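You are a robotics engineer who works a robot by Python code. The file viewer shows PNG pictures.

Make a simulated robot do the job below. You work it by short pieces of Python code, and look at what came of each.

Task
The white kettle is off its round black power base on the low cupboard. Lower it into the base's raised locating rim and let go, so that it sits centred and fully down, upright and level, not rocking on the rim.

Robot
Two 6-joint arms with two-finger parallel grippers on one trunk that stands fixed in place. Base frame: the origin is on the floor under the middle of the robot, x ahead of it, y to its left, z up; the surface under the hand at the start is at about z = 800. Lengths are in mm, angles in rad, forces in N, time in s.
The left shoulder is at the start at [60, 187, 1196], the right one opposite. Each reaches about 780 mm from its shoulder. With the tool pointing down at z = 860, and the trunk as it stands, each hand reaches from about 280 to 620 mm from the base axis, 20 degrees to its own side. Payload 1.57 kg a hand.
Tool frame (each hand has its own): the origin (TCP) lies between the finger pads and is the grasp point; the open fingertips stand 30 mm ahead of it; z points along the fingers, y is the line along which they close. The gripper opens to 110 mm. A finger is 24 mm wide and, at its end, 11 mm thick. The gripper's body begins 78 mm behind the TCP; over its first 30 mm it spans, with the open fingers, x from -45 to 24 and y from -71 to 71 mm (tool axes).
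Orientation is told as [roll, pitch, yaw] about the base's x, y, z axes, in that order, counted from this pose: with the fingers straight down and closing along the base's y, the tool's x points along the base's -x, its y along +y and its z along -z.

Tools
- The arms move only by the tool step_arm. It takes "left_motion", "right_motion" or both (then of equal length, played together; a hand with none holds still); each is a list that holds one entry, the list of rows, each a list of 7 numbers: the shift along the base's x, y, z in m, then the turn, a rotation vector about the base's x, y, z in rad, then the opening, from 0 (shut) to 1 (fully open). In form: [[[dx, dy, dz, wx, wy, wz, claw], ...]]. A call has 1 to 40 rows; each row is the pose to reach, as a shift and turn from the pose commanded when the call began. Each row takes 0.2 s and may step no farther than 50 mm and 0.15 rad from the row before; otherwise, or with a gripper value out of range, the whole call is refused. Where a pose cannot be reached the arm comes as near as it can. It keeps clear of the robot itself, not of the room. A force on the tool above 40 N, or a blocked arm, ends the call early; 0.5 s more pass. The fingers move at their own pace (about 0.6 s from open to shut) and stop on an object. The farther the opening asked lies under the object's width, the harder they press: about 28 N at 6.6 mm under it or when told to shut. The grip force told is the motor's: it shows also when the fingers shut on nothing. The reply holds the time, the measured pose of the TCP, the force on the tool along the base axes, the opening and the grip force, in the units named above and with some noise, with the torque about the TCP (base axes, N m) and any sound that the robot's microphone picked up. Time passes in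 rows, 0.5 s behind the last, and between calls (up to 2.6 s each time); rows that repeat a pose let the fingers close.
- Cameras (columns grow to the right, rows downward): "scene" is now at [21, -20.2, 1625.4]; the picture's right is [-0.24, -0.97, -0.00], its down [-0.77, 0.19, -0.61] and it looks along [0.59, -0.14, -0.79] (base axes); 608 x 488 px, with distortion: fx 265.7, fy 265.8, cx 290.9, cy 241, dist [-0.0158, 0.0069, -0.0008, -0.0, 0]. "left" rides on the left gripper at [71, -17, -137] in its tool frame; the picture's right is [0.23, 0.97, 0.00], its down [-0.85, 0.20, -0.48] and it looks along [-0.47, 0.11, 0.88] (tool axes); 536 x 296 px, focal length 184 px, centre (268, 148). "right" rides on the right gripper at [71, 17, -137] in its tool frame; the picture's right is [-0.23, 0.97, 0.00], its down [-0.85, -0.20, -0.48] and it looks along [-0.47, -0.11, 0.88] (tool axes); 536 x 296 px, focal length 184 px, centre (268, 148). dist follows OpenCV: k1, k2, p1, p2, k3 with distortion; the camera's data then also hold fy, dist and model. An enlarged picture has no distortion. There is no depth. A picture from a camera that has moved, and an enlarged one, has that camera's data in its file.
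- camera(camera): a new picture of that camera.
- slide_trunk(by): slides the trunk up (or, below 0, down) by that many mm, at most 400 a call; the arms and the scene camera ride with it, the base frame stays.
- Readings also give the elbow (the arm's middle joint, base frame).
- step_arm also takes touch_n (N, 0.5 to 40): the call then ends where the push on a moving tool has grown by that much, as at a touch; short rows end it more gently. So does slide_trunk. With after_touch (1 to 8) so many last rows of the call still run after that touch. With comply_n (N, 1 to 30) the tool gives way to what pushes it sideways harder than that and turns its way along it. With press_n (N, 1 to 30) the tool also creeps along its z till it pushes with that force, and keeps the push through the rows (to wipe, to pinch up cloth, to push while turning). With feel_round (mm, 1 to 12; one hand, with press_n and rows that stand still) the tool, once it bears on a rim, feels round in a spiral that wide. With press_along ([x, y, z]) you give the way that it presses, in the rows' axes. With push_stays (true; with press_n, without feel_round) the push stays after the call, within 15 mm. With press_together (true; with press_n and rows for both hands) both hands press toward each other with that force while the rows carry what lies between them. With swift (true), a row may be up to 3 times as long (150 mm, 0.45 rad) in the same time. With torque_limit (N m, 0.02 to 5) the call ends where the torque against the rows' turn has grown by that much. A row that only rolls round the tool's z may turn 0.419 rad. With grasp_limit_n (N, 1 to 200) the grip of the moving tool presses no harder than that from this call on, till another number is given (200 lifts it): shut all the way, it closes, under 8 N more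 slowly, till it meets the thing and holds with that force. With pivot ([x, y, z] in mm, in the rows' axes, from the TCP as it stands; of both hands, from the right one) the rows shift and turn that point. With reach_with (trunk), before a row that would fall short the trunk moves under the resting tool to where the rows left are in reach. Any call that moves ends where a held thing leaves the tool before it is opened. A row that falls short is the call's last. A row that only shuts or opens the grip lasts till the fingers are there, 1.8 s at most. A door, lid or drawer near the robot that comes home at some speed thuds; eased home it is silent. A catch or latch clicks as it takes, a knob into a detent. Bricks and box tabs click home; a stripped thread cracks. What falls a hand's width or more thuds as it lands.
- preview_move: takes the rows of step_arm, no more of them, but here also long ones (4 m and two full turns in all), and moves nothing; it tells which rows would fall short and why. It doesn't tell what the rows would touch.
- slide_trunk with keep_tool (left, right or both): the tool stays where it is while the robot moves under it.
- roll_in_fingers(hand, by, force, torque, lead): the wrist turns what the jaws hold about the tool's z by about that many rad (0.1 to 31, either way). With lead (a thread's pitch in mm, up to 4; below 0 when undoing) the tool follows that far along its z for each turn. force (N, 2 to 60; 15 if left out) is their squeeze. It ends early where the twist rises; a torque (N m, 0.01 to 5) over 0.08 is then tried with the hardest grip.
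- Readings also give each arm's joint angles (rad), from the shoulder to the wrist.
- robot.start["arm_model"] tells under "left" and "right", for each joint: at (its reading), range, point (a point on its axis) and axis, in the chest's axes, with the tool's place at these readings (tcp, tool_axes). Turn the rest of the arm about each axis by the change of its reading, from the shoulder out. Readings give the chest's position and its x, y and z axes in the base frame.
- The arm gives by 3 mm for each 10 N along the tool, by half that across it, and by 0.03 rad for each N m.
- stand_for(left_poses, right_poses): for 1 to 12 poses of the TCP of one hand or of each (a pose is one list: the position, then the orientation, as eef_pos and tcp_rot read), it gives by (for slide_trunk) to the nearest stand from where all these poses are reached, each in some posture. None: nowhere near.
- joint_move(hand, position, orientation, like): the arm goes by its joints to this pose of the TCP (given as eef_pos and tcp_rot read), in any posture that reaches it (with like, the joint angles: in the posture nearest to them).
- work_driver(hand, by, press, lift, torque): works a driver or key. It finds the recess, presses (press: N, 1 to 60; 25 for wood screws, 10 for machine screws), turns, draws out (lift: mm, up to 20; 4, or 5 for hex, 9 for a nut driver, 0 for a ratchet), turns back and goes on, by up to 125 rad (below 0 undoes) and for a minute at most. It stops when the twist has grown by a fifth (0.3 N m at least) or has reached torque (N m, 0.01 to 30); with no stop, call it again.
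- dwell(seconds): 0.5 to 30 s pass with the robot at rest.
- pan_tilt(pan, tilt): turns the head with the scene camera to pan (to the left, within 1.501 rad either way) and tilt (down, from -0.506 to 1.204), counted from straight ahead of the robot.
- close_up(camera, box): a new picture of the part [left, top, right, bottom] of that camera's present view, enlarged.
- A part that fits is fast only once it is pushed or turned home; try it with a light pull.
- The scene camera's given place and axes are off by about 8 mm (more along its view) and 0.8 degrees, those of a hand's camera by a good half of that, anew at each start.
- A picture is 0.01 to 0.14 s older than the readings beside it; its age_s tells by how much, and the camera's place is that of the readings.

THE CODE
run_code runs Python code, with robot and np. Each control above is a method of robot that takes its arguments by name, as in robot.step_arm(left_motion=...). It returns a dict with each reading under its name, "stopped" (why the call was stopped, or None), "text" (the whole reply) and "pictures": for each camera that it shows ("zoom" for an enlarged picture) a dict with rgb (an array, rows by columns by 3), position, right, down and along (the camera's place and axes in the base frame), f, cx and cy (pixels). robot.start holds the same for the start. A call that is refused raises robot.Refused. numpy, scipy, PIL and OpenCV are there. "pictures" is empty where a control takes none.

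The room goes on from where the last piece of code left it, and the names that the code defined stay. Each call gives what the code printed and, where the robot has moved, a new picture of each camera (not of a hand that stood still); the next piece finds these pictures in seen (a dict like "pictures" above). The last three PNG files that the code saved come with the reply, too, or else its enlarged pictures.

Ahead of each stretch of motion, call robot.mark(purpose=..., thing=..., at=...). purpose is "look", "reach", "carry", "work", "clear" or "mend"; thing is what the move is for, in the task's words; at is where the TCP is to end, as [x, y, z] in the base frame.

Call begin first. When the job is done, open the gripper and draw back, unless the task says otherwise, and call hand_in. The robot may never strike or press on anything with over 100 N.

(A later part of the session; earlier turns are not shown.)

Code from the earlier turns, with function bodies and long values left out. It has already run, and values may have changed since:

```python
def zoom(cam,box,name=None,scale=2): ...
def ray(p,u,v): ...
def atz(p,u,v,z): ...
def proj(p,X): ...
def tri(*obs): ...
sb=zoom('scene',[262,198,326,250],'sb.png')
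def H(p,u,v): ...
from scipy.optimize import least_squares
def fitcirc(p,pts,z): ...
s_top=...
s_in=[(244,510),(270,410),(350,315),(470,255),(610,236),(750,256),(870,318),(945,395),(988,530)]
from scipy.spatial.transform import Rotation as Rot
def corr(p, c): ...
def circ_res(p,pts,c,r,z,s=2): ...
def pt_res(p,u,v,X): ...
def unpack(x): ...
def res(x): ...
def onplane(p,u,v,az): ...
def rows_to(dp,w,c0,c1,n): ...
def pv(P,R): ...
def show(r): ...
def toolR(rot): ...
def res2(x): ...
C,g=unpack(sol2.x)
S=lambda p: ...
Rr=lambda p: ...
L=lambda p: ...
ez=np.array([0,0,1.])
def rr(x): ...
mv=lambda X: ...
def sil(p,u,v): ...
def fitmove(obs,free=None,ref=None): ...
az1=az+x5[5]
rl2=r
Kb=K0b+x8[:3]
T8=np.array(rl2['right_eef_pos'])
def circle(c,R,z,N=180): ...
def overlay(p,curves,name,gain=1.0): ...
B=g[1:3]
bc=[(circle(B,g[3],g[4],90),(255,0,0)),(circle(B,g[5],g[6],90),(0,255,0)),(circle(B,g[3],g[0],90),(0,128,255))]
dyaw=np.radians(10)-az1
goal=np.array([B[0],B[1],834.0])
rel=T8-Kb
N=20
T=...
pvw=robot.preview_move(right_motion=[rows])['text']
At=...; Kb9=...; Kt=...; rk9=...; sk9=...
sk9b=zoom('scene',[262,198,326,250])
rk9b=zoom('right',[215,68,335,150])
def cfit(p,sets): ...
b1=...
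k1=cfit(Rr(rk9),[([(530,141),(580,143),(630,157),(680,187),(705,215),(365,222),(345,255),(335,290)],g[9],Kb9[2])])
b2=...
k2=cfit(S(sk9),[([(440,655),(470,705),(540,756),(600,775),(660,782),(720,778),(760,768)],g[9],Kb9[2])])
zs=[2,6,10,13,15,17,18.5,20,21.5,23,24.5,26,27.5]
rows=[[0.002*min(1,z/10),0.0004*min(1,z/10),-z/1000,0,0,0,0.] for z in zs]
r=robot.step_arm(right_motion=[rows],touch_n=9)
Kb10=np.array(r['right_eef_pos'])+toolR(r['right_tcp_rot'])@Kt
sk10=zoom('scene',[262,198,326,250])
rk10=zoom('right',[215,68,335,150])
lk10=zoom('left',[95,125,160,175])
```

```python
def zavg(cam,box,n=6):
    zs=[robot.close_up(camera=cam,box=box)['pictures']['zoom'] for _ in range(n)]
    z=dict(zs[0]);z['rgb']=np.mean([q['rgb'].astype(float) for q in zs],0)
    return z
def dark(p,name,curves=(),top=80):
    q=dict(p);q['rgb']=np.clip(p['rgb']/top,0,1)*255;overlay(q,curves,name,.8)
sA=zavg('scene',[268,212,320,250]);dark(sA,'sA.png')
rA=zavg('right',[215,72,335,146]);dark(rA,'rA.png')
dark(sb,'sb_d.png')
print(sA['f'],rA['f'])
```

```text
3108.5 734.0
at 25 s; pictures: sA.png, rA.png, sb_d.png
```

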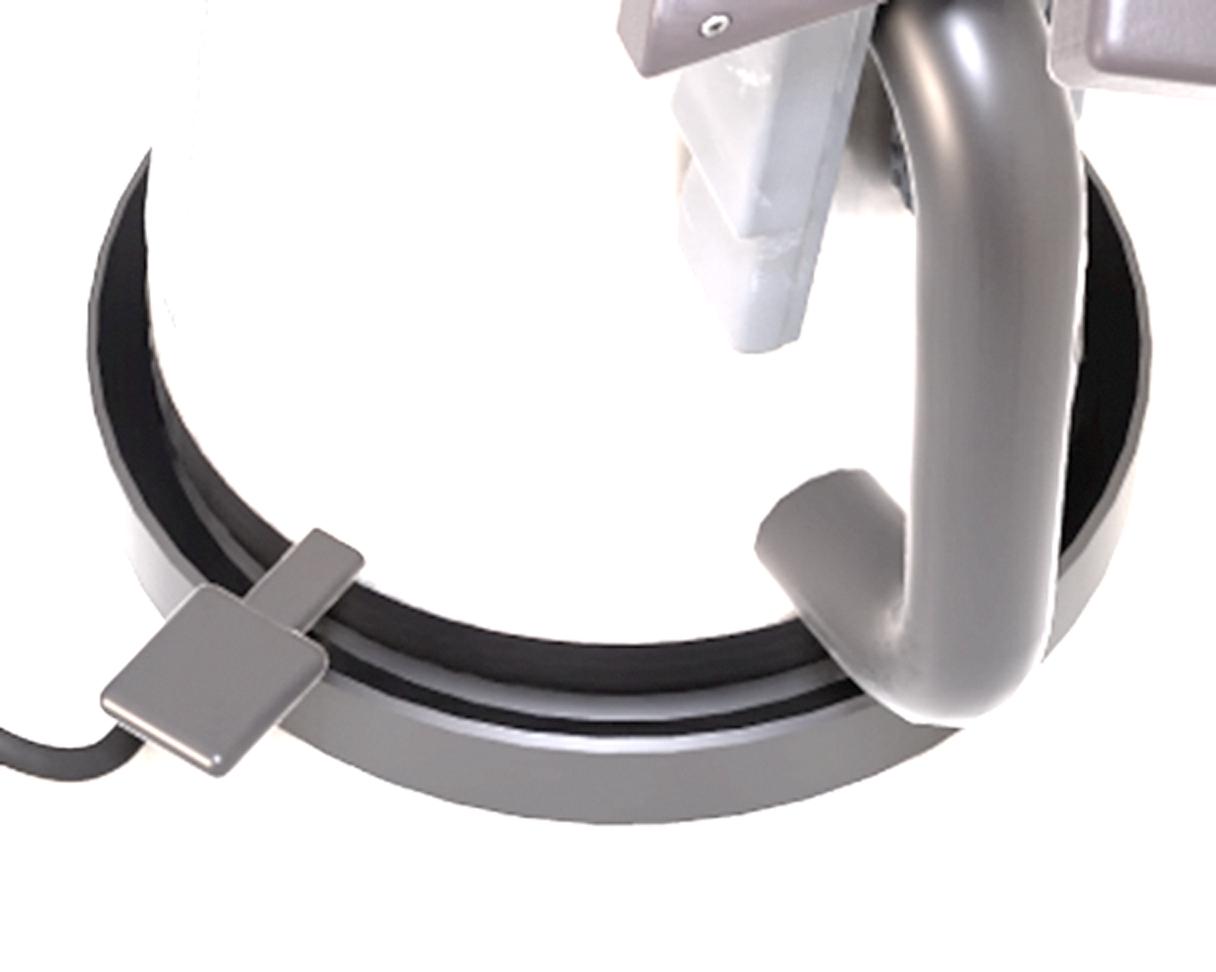

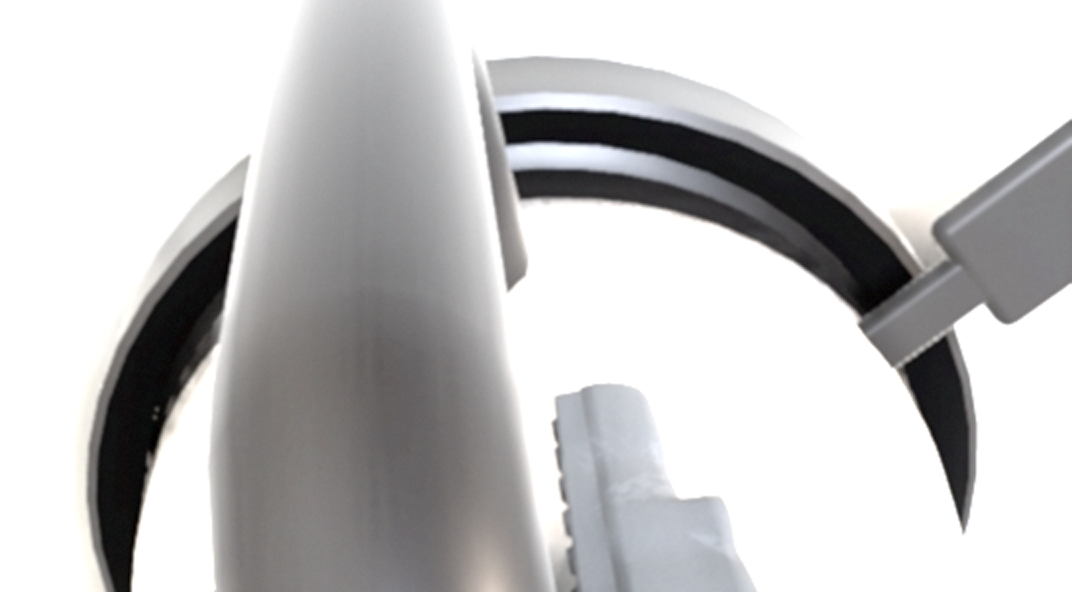

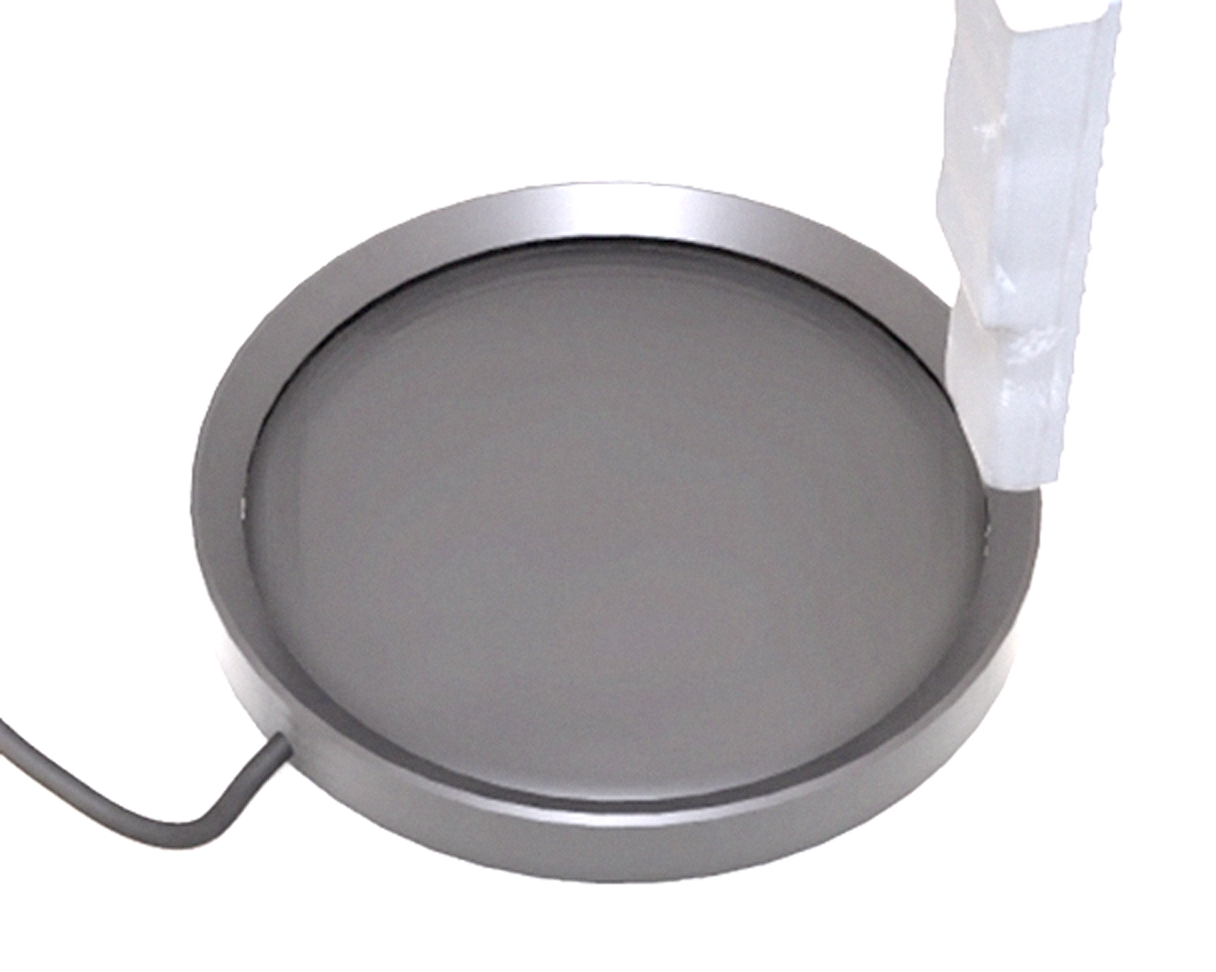

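```python
sA_k=[(178,452),(205,500),(235,538),(262,563),(335,622),(400,654),(480,680),(560,692),(620,694),(700,690),(770,676),(825,657)]
sA_in=[(182,490),(215,545),(245,580),(320,640),(400,680),(480,706),(560,718),(620,720),(700,715),(780,700),(835,680),(1084,350)]
sA_top=[(88,340),(1152,350),(100,250),(1135,240),(620,753),(500,742),(400,712),(750,742),(850,714),(150,150),(1085,153)]
rA_k=[(520,170),(580,169),(650,181),(720,205),(780,238),(830,280)]
rA_in=[(510,143),(580,141),(660,155),(730,181),(800,226),(850,277),(148,460),(155,412),(185,340),(215,300)]
rA_top=[(500,96),(580,93),(680,108),(780,148),(860,203),(972,400),(976,450),(87,490),(95,400),(135,305),(190,237),(240,192),(965,530),(102,585)]
s_in_near=[(620,800),(500,785),(400,744),(740,787),(830,752)]
def rf(y):
    bs,br,b0=y[0:2],y[2:4],y[4:6];Rt,Ri,zi,Rk,zk=y[6:11];dk=y[11:13]
    return np.concatenate([circ_res(S(sA),sA_top,bs,Rt,g[4]),circ_res(S(sA),sA_in,bs,Ri,zi),circ_res(S(sA),sA_k,bs+dk,Rk,zk),
      circ_res(Rr(rA),rA_top,br,Rt,g[4]+y[13]),circ_res(Rr(rA),rA_in,br,Ri,zi+y[13]),circ_res(Rr(rA),rA_k,br+dk,Rk,zk+y[13]),
      circ_res(S(sb),s_top,b0,Rt,g[4]),circ_res(S(sb),s_in+s_in_near,b0,Ri,zi)])
s=least_squares(rf,[*B,*B,*B,90,79,817,77,820,0,0,0]);print(s.x,np.abs(s.fun).max(),np.sqrt(np.diag(np.linalg.inv(s.jac.T@s.jac)))*s.fun.std())
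```

```text
[ 683.467 -206.834  682.586 -207.053  683.606 -207.219   90.039   78.976  817.226   77.375  818.963    2.596    0.401   -0.768] 1.1919075467242521 [0.137 0.114 0.201 0.104 0.113 0.104 0.071 0.075 0.165 0.733 0.578 0.696 0.496 0.462]
at 25 s; pictures: none, as the robot has not moved
```

```python
pts=[(-1.2,-.15,0),(-2.4,-.3,-.3),(-2.4,-.3,-1.2),(-2.4,-.3,-2.2),(-2.4,-.3,-3.2),(-2.4,-.3,-3.2),(-2.4,-.3,-3.2)]
r=robot.step_arm(right_motion=[[[a/1000,b/1000,c/1000,0,0,0,0.] for a,b,c in pts]]);show(r);print(r.get('right_mean force'));r11=r
Kb11=np.array(r['right_eef_pos'])+toolR(r['right_tcp_rot'])@Kt;print(Kb11,toolR(r['right_tcp_rot'])@At)
sB=zavg('scene',[268,212,320,250],3);dark(sB,'sB.png')
rB=zavg('right',[215,72,335,146],3);dark(rB,'rB.png')
```

```text
stopped None
  time 26.1
  right_eef_pos [601.8, -220.3, 947.8]
  right_tcp_rot [0.0, -0.182, 0.179]
  right_contact_force [1.0, 0.8, -2.4]
  right_moment [-0.1, 0.53, -0.01]
  right_width 24.0
  right_grasp_force 27.7
  right_joint angles [0.082, 1.093, 0.0, 1.061, 0.065, 0.812, -0.3]
  left_eef_pos [399.2, 80.1, 1080.0]
  chest position [2.1, -0.5, 1195.7]
[1.18, 0.56, -3.03]
[ 683.512 -207.209  822.038] [-0.008 -0.001  1.   ]
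at 26 s; pictures: scene, sB.png, rB.png
```

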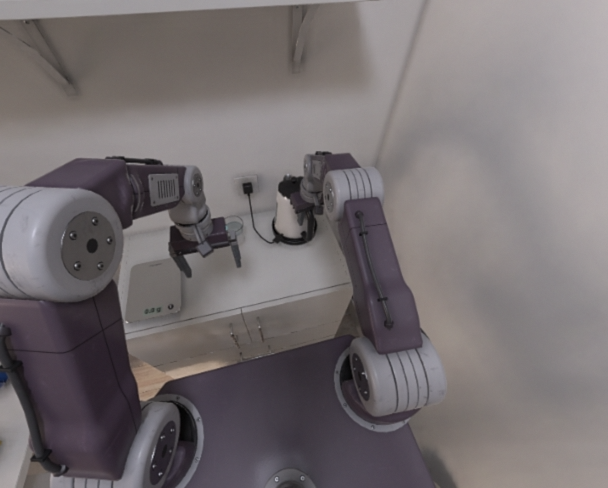

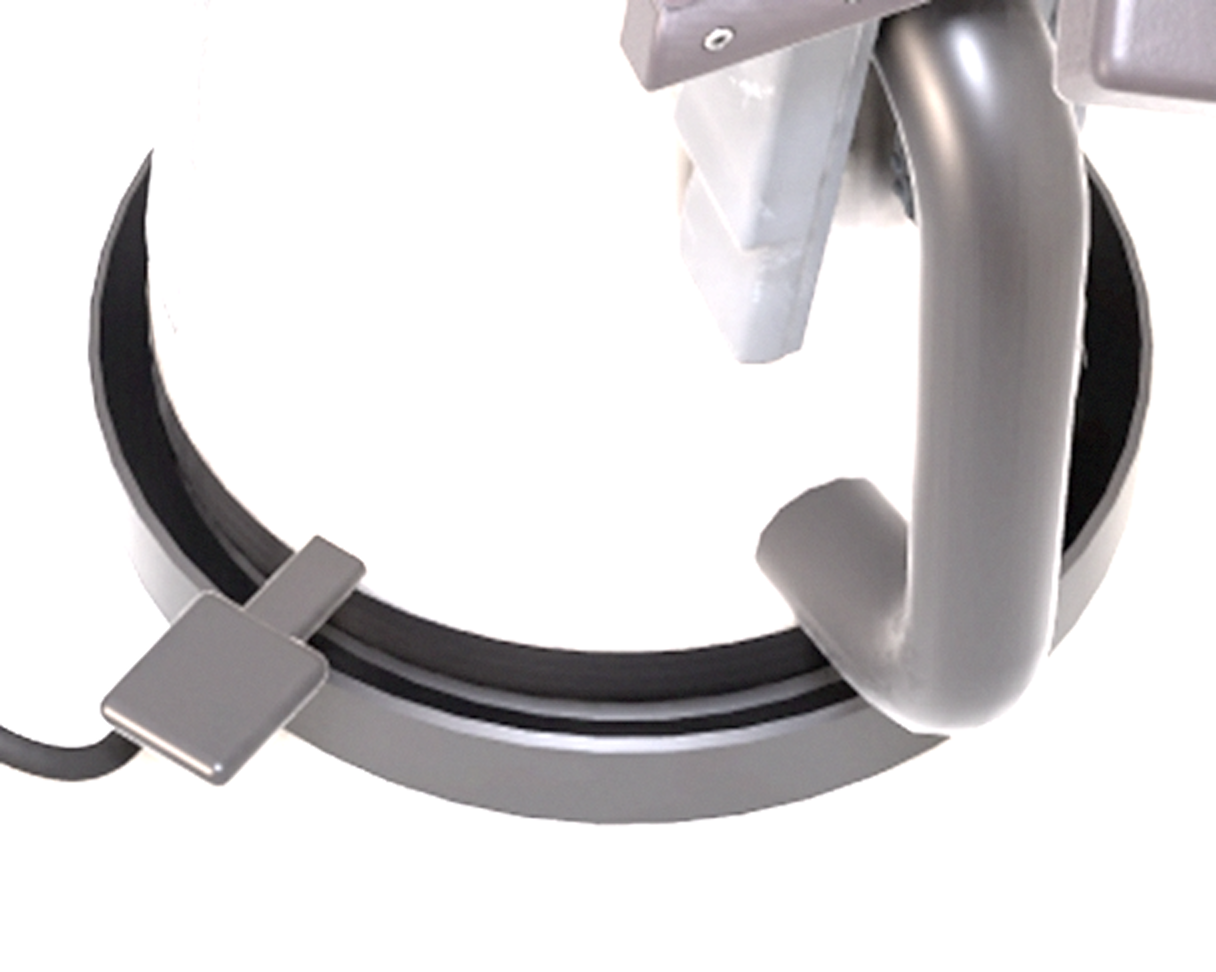

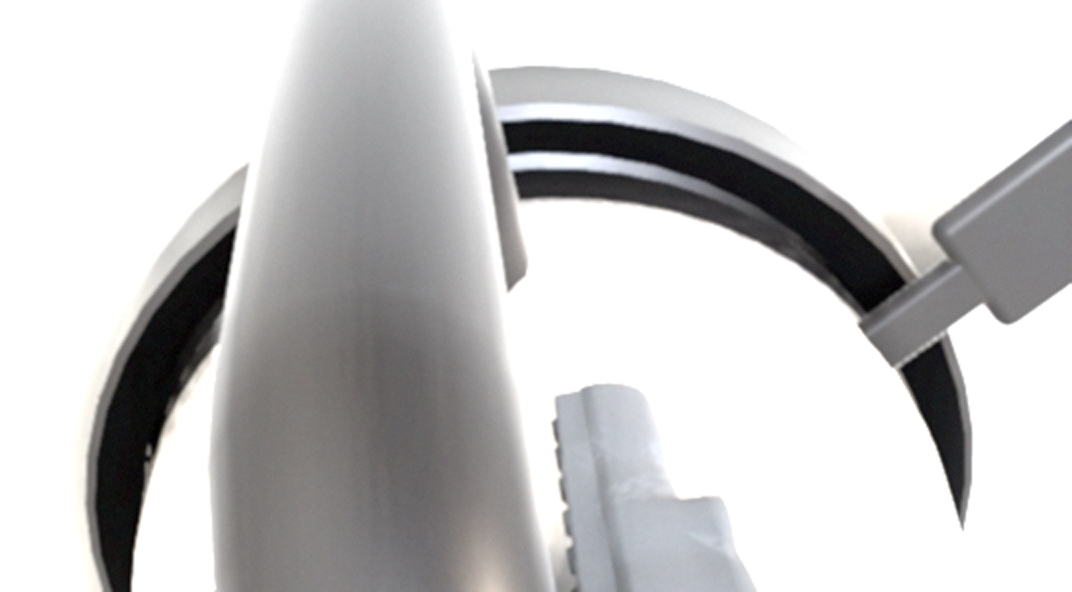

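```python
a2=np.radians(10.2);e2=-np.array([np.cos(a2),np.sin(a2),0]);n2=np.cross(e2,ez)
d=-e2*0.7-ez*0.6;w=n2*0.008
rows=[[*map(float,d*s/1000),*map(float,w*s),0.] for s in (.5,1,1)]
r=robot.step_arm(right_motion=[rows]);show(r);print(r.get('right_mean force'))
robot.mark(purpose='clear',thing='white kettle',at=[500,-250,1090])
r=robot.step_arm(right_motion=[[[0,0,0,0,0,0,.3],[0,0,0,0,0,0,.55]]]);show(r);print([l for l in r['text'].split('\n') if 'sound' in l or 'heard' in l])
sC=zavg('scene',[268,212,320,250],3);dark(sC,'sC.png')
rC=zavg('right',[215,72,335,146],3);dark(rC,'rC.png')
sk12=zoom('scene',[250,170,330,255],'sk12.png')
```

```text
stopped None
  time 26.8
  right_eef_pos [602.2, -220.2, 947.8]
  right_tcp_rot [-0.001, -0.177, 0.18]
  right_contact_force [0.0, -1.6, -0.7]
  right_moment [-0.26, 0.42, -0.02]
  right_width 24.0
  right_grasp_force 27.8
  right_joint angles [0.08, 1.101, 0.0, 1.042, 0.061, 0.826, -0.298]
  left_eef_pos [398.7, 80.0, 1080.2]
  chest position [2.2, -0.2, 1195.4]
None
stopped None
  time 29.6
  right_eef_pos [599.8, -221.8, 947.3]
  right_tcp_rot [0.005, -0.165, 0.179]
  right_contact_force [0.4, 0.2, 0.0]
  right_moment [-0.01, 0.02, -0.02]
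  right_width 60.9
  right_grasp_force 0.1
  right_joint angles [0.084, 1.103, 0.0, 1.031, 0.063, 0.848, -0.302]
  left_eef_pos [399.0, 80.0, 1080.2]
  chest position [2.4, -0.2, 1195.4]
[]
scene [250, 170, 330, 255] {'f': 1519.4, 'cx': 309.0, 'cy': 406.1}
at 30 s; pictures: scene, right, sC.png, rC.png, sk12.png
```

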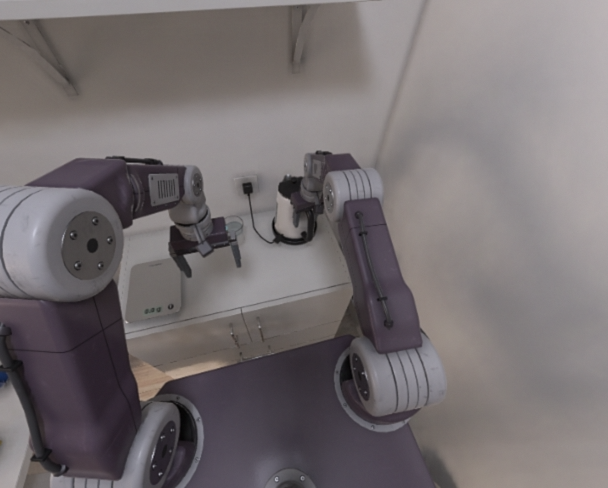

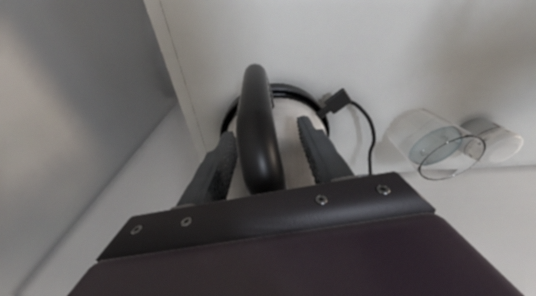

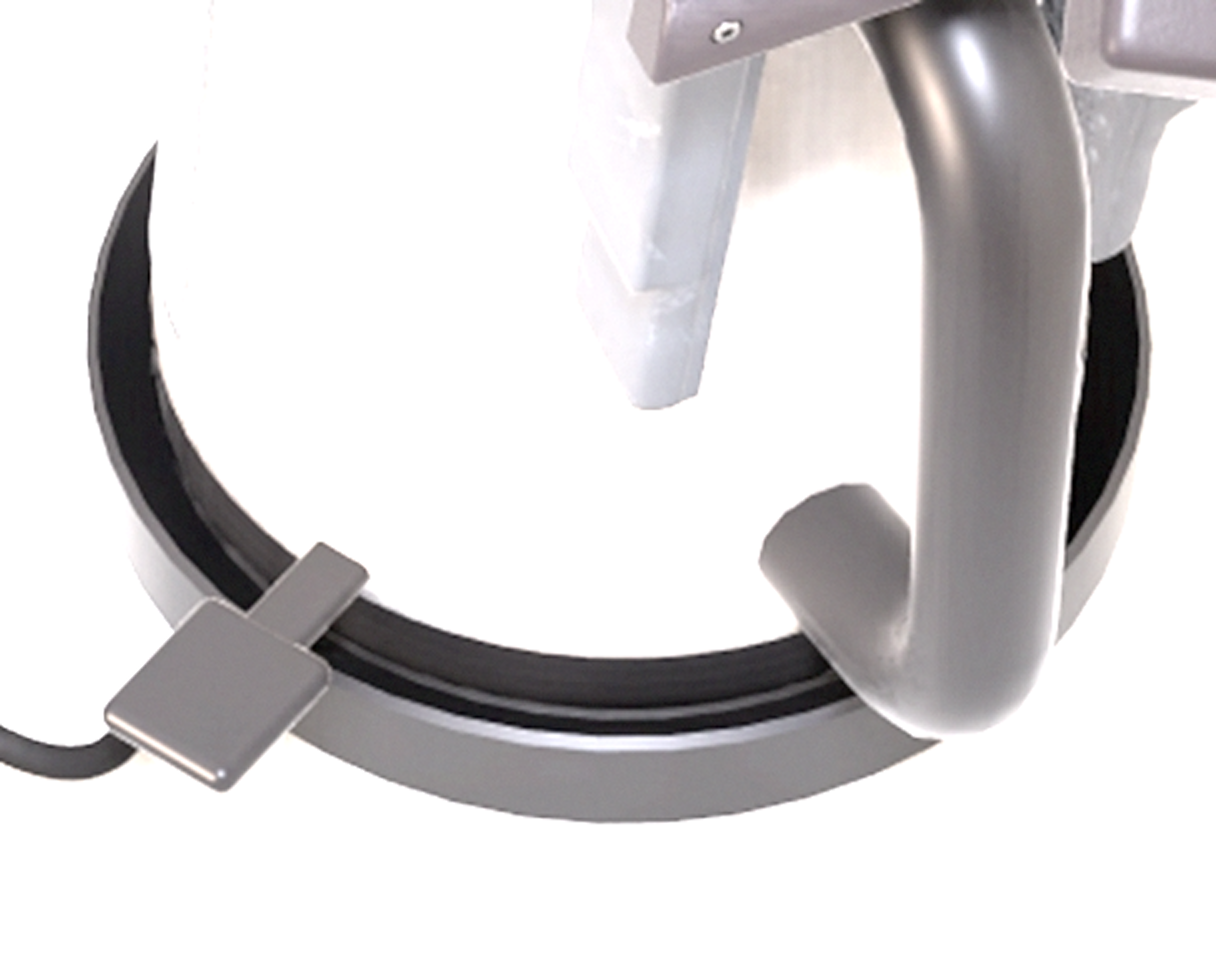

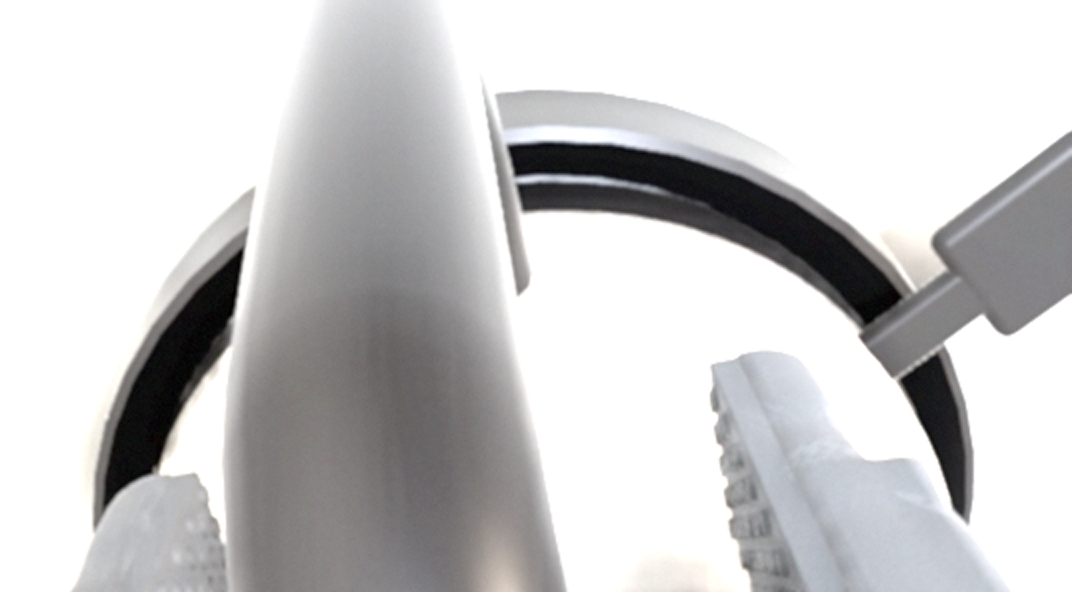

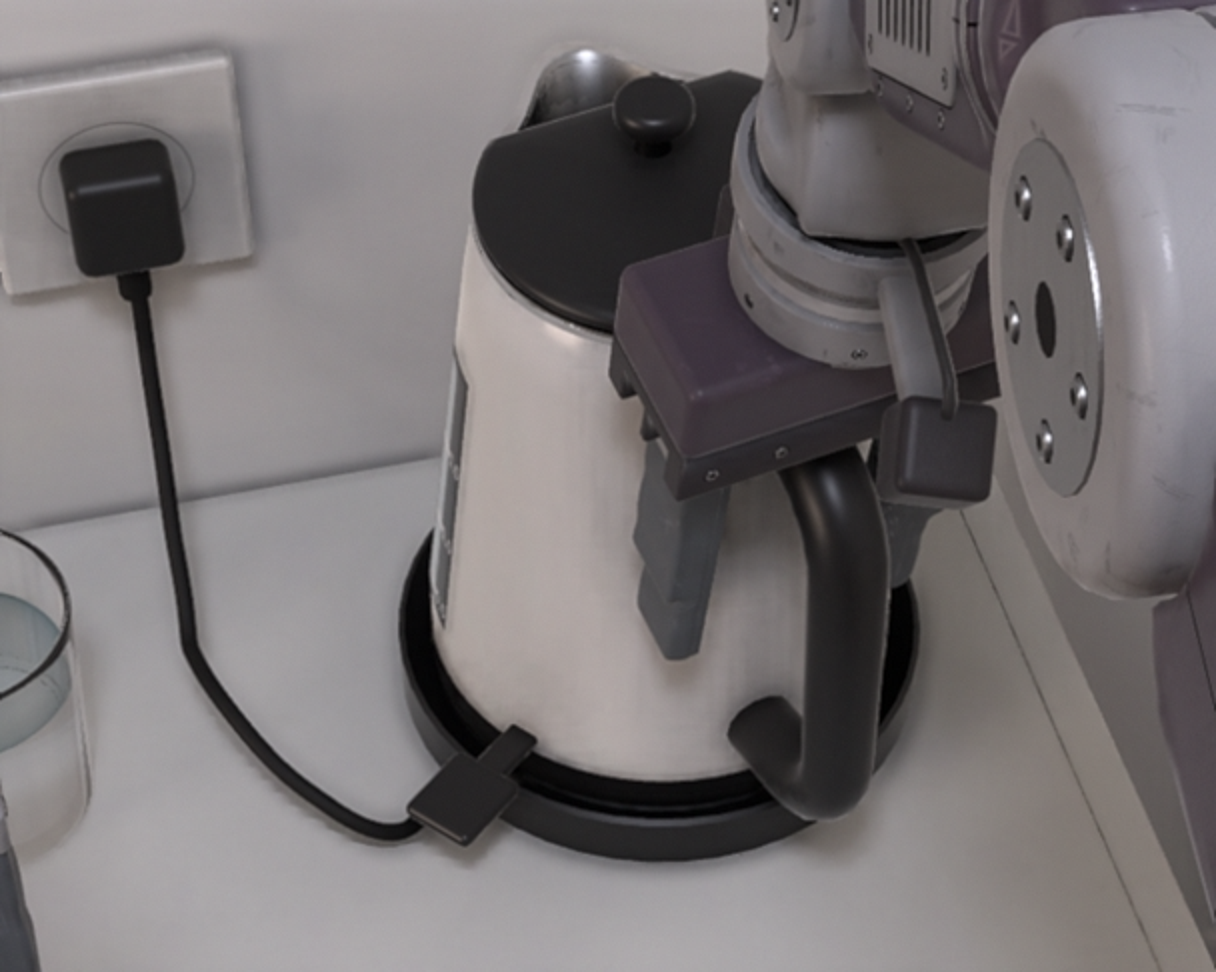

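```python
d=e2*95+ez*140
robot.mark(purpose='clear',thing='white kettle',at=[float(v) for v in np.array(r['right_eef_pos'])+d])
r=robot.step_arm(right_motion=rows_to(d,[0,0,0],.55,1,10));show(r)
sk13=zoom('scene',[255,170,335,252],'sk13.png')
rk13=zoom('right',[205,90,335,205],'rk13.png')
lk13=zoom('left',[0,110,190,240],'lk13.png')
```

```text
stopped None
  time 31.9
  right_eef_pos [509.5, -238.7, 1081.9]
  right_tcp_rot [0.004, -0.172, 0.177]
  right_contact_force [-0.5, -0.5, 0.3]
  right_moment [0.0, 0.01, -0.03]
  right_width 108.8
  right_grasp_force 0.1
  right_joint angles [0.143, 0.552, 0.0, 1.552, 0.073, 0.876, -0.365]
  left_eef_pos [398.8, 80.1, 1080.3]
  chest position [1.7, -0.1, 1195.3]
scene [255, 170, 335, 252] {'f': 1576.2, 'cx': 279.4, 'cy': 421.2}
right [205, 90, 335, 205] {'f': 472.3, 'cx': 262.9, 'cy': 149.3}
left [0, 110, 190, 240] {'f': 417.8, 'cx': 610.2, 'cy': 86.5}
at 32 s; pictures: scene, right, sk13.png, rk13.png, lk13.png
```

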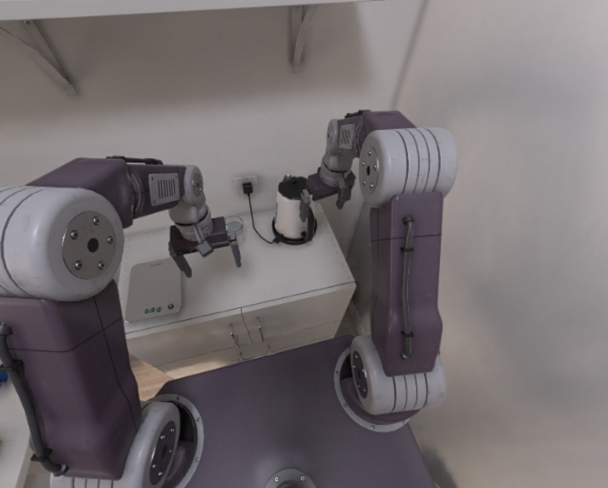

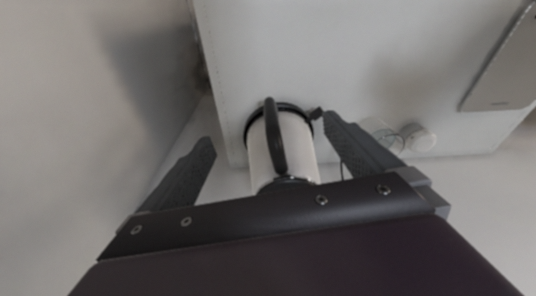

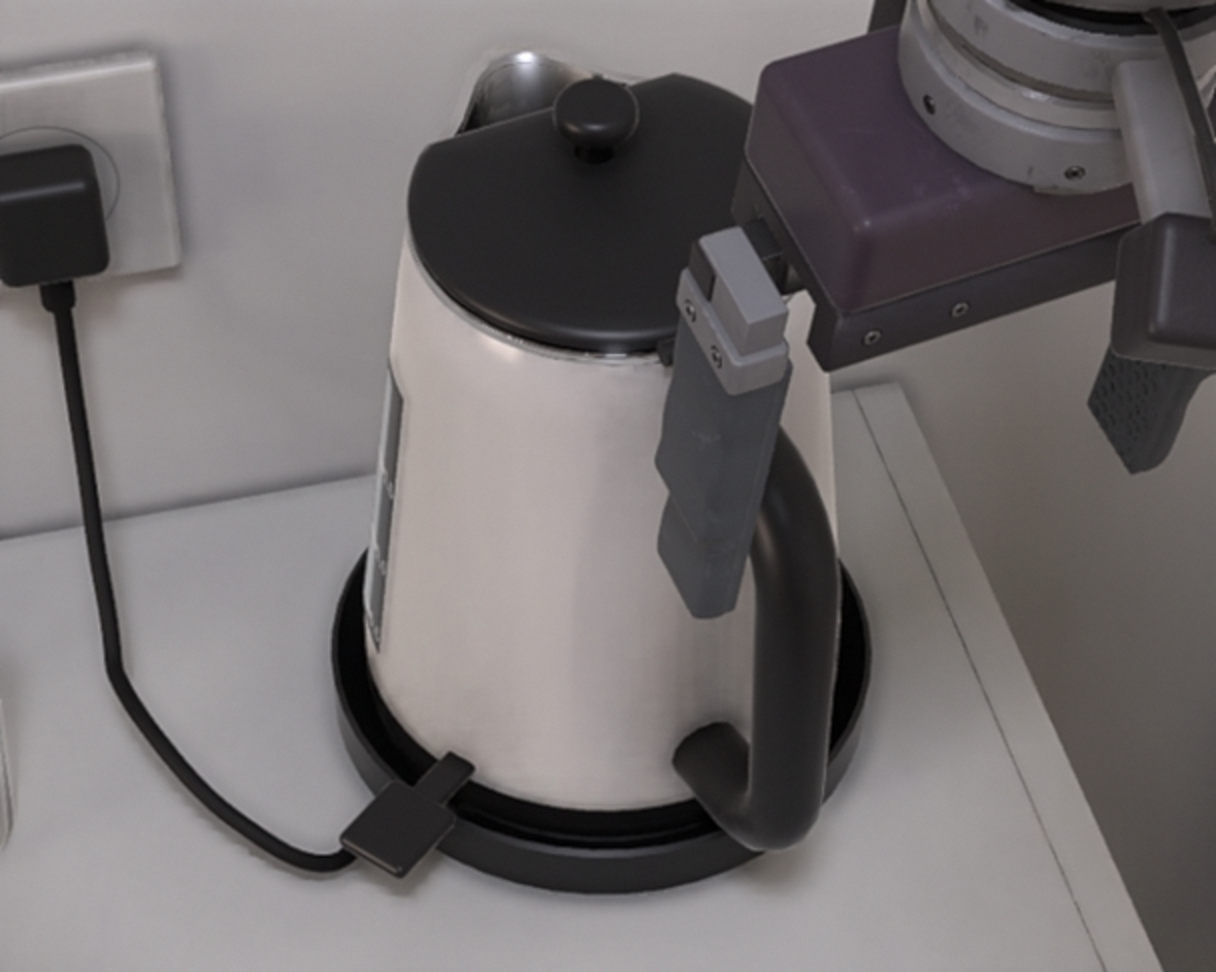

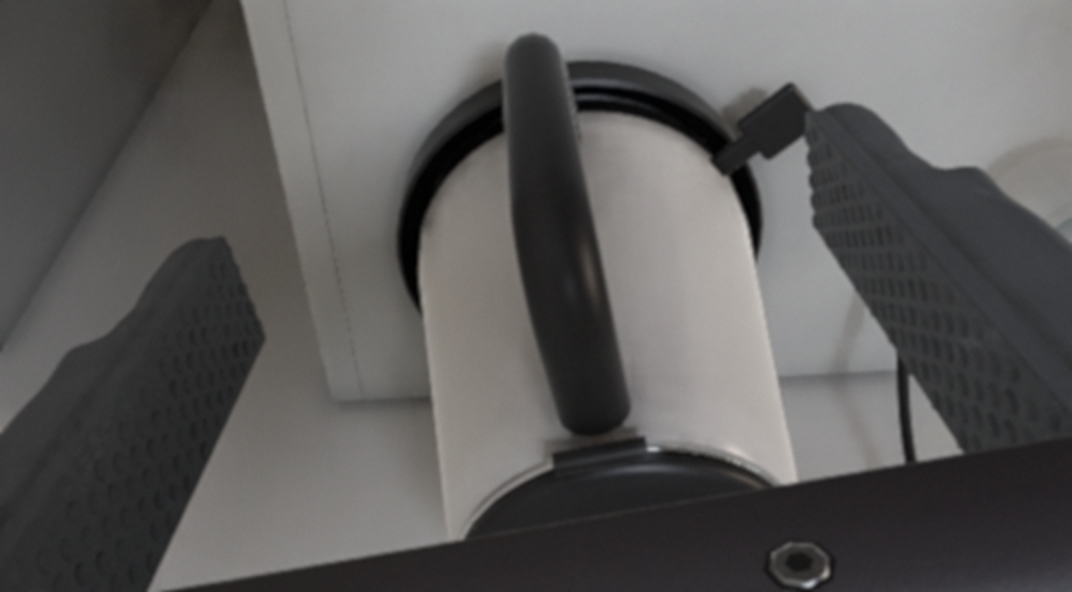

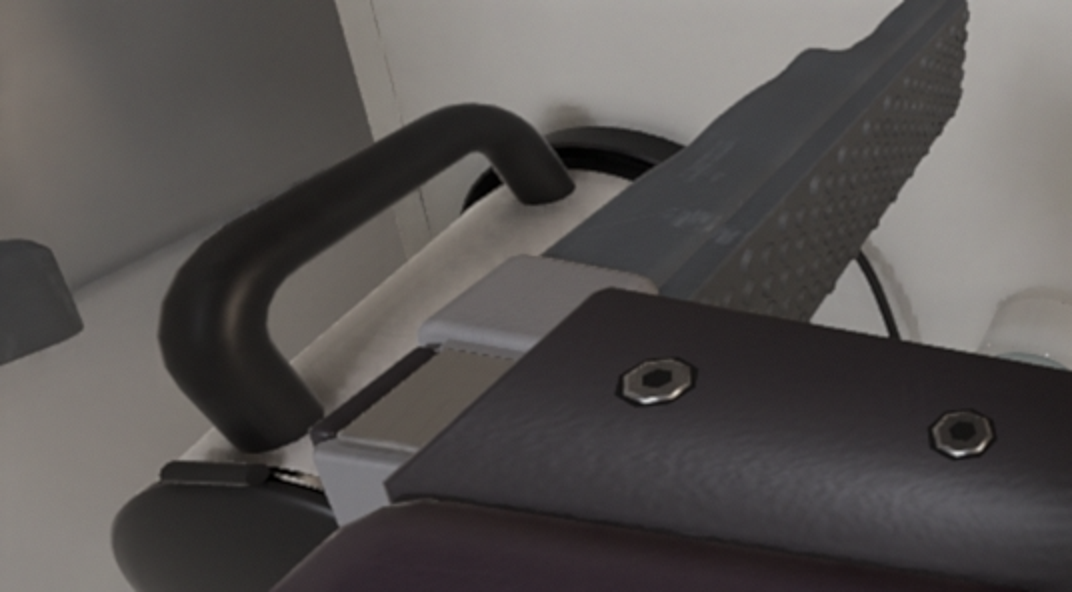

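```python
dz=16.5
print('scene lid',cfit(S(sk13),[([(408,200),(416,160),(422,255),(470,310),(540,343),(610,353),(720,84)],g[10],g[11]+dz)]))
print('right lid',cfit(Rr(rk13),[([(468,535),(500,498),(545,474),(660,451),(720,460),(768,483)],g[10],g[11]+dz)]))
print('right base',cfit(Rr(rk13),[([(398,235),(762,215),(410,295),(758,255)],g[3],g[4]),([(590,61),(650,69),(700,97),(480,90),(435,128)],g[3],g[0])]))
print('scene base',cfit(S(sC),[(sA_top[:7],g[3],g[4])]),'foot',cfit(S(sC),[([(205,512),(262,575),(335,634),(400,666),(480,692),(560,705),(620,708),(700,704),(770,690),(825,671)],77.4,818.5)]))
print('hinge',tri(H(Rr(rk13),645,446),H(L(lk13),268,473)),tri(H(Rr(rk13),553,462),H(L(lk13),163,472)))
overlay(S(sk13),[(circle(B,g[10],g[11]+dz,60),(255,255,0)),bc[0]],'fin.png',.8)
```

```text
scene lid (array([ 680.862, -206.102]), np.float64(2.1868426258931777))
right lid (array([ 678.67 , -207.313]), np.float64(0.888451424208462))
right base (array([ 682.404, -206.922]), np.float64(0.746141073618972))
scene base (array([ 683.069, -207.091]), np.float64(0.4936063416047318)) foot (array([ 683.39 , -205.928]), np.float64(0.40101950369140127))
hinge (array([ 621.3, -204.4, 1013.4]), array([0.5, 0.5])) (array([ 621. , -231.8, 1018.3]), array([1., 1.]))
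at 32 s; pictures: fin.png
```

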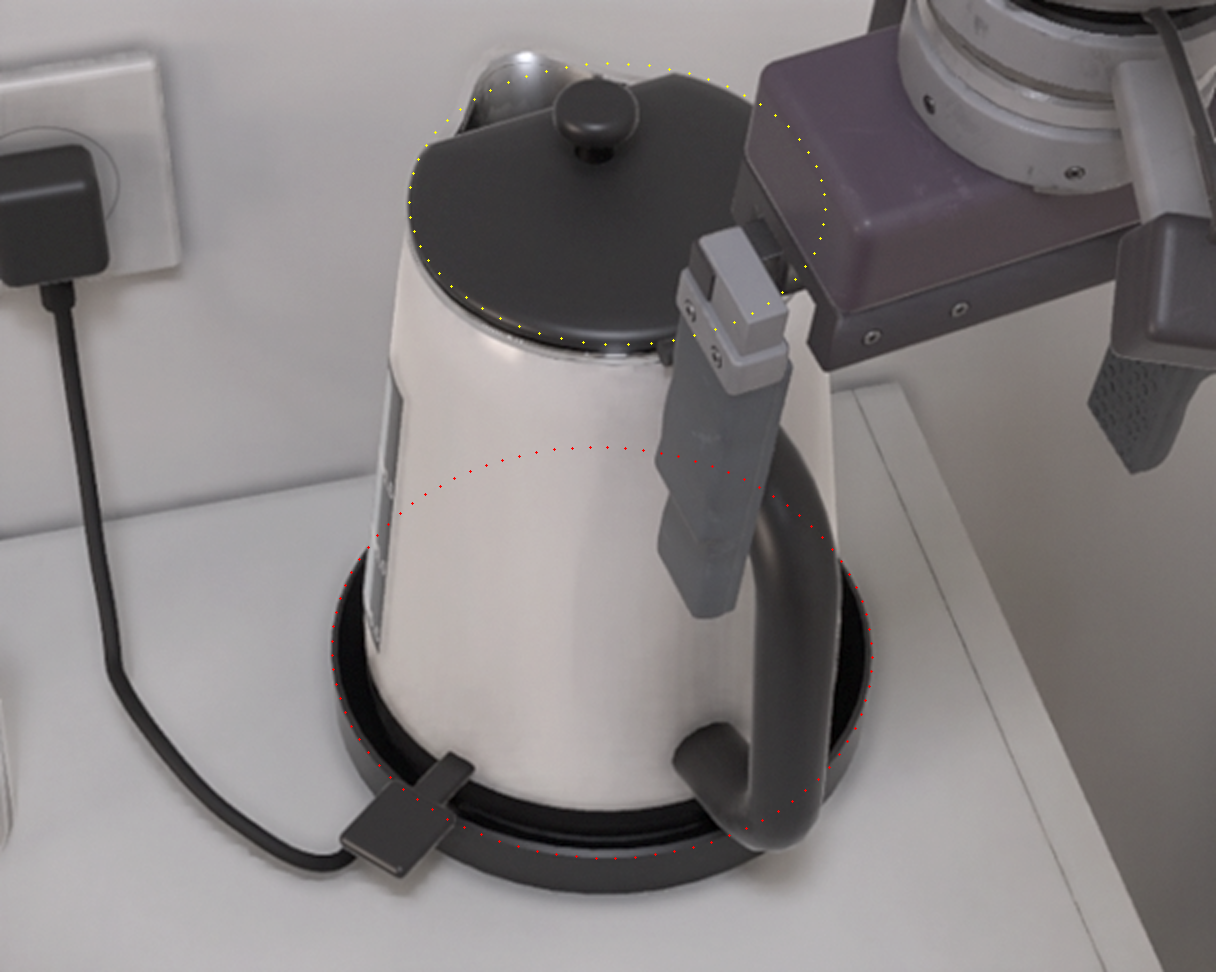

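Request:
hand_in()

```text
Handed in.
```

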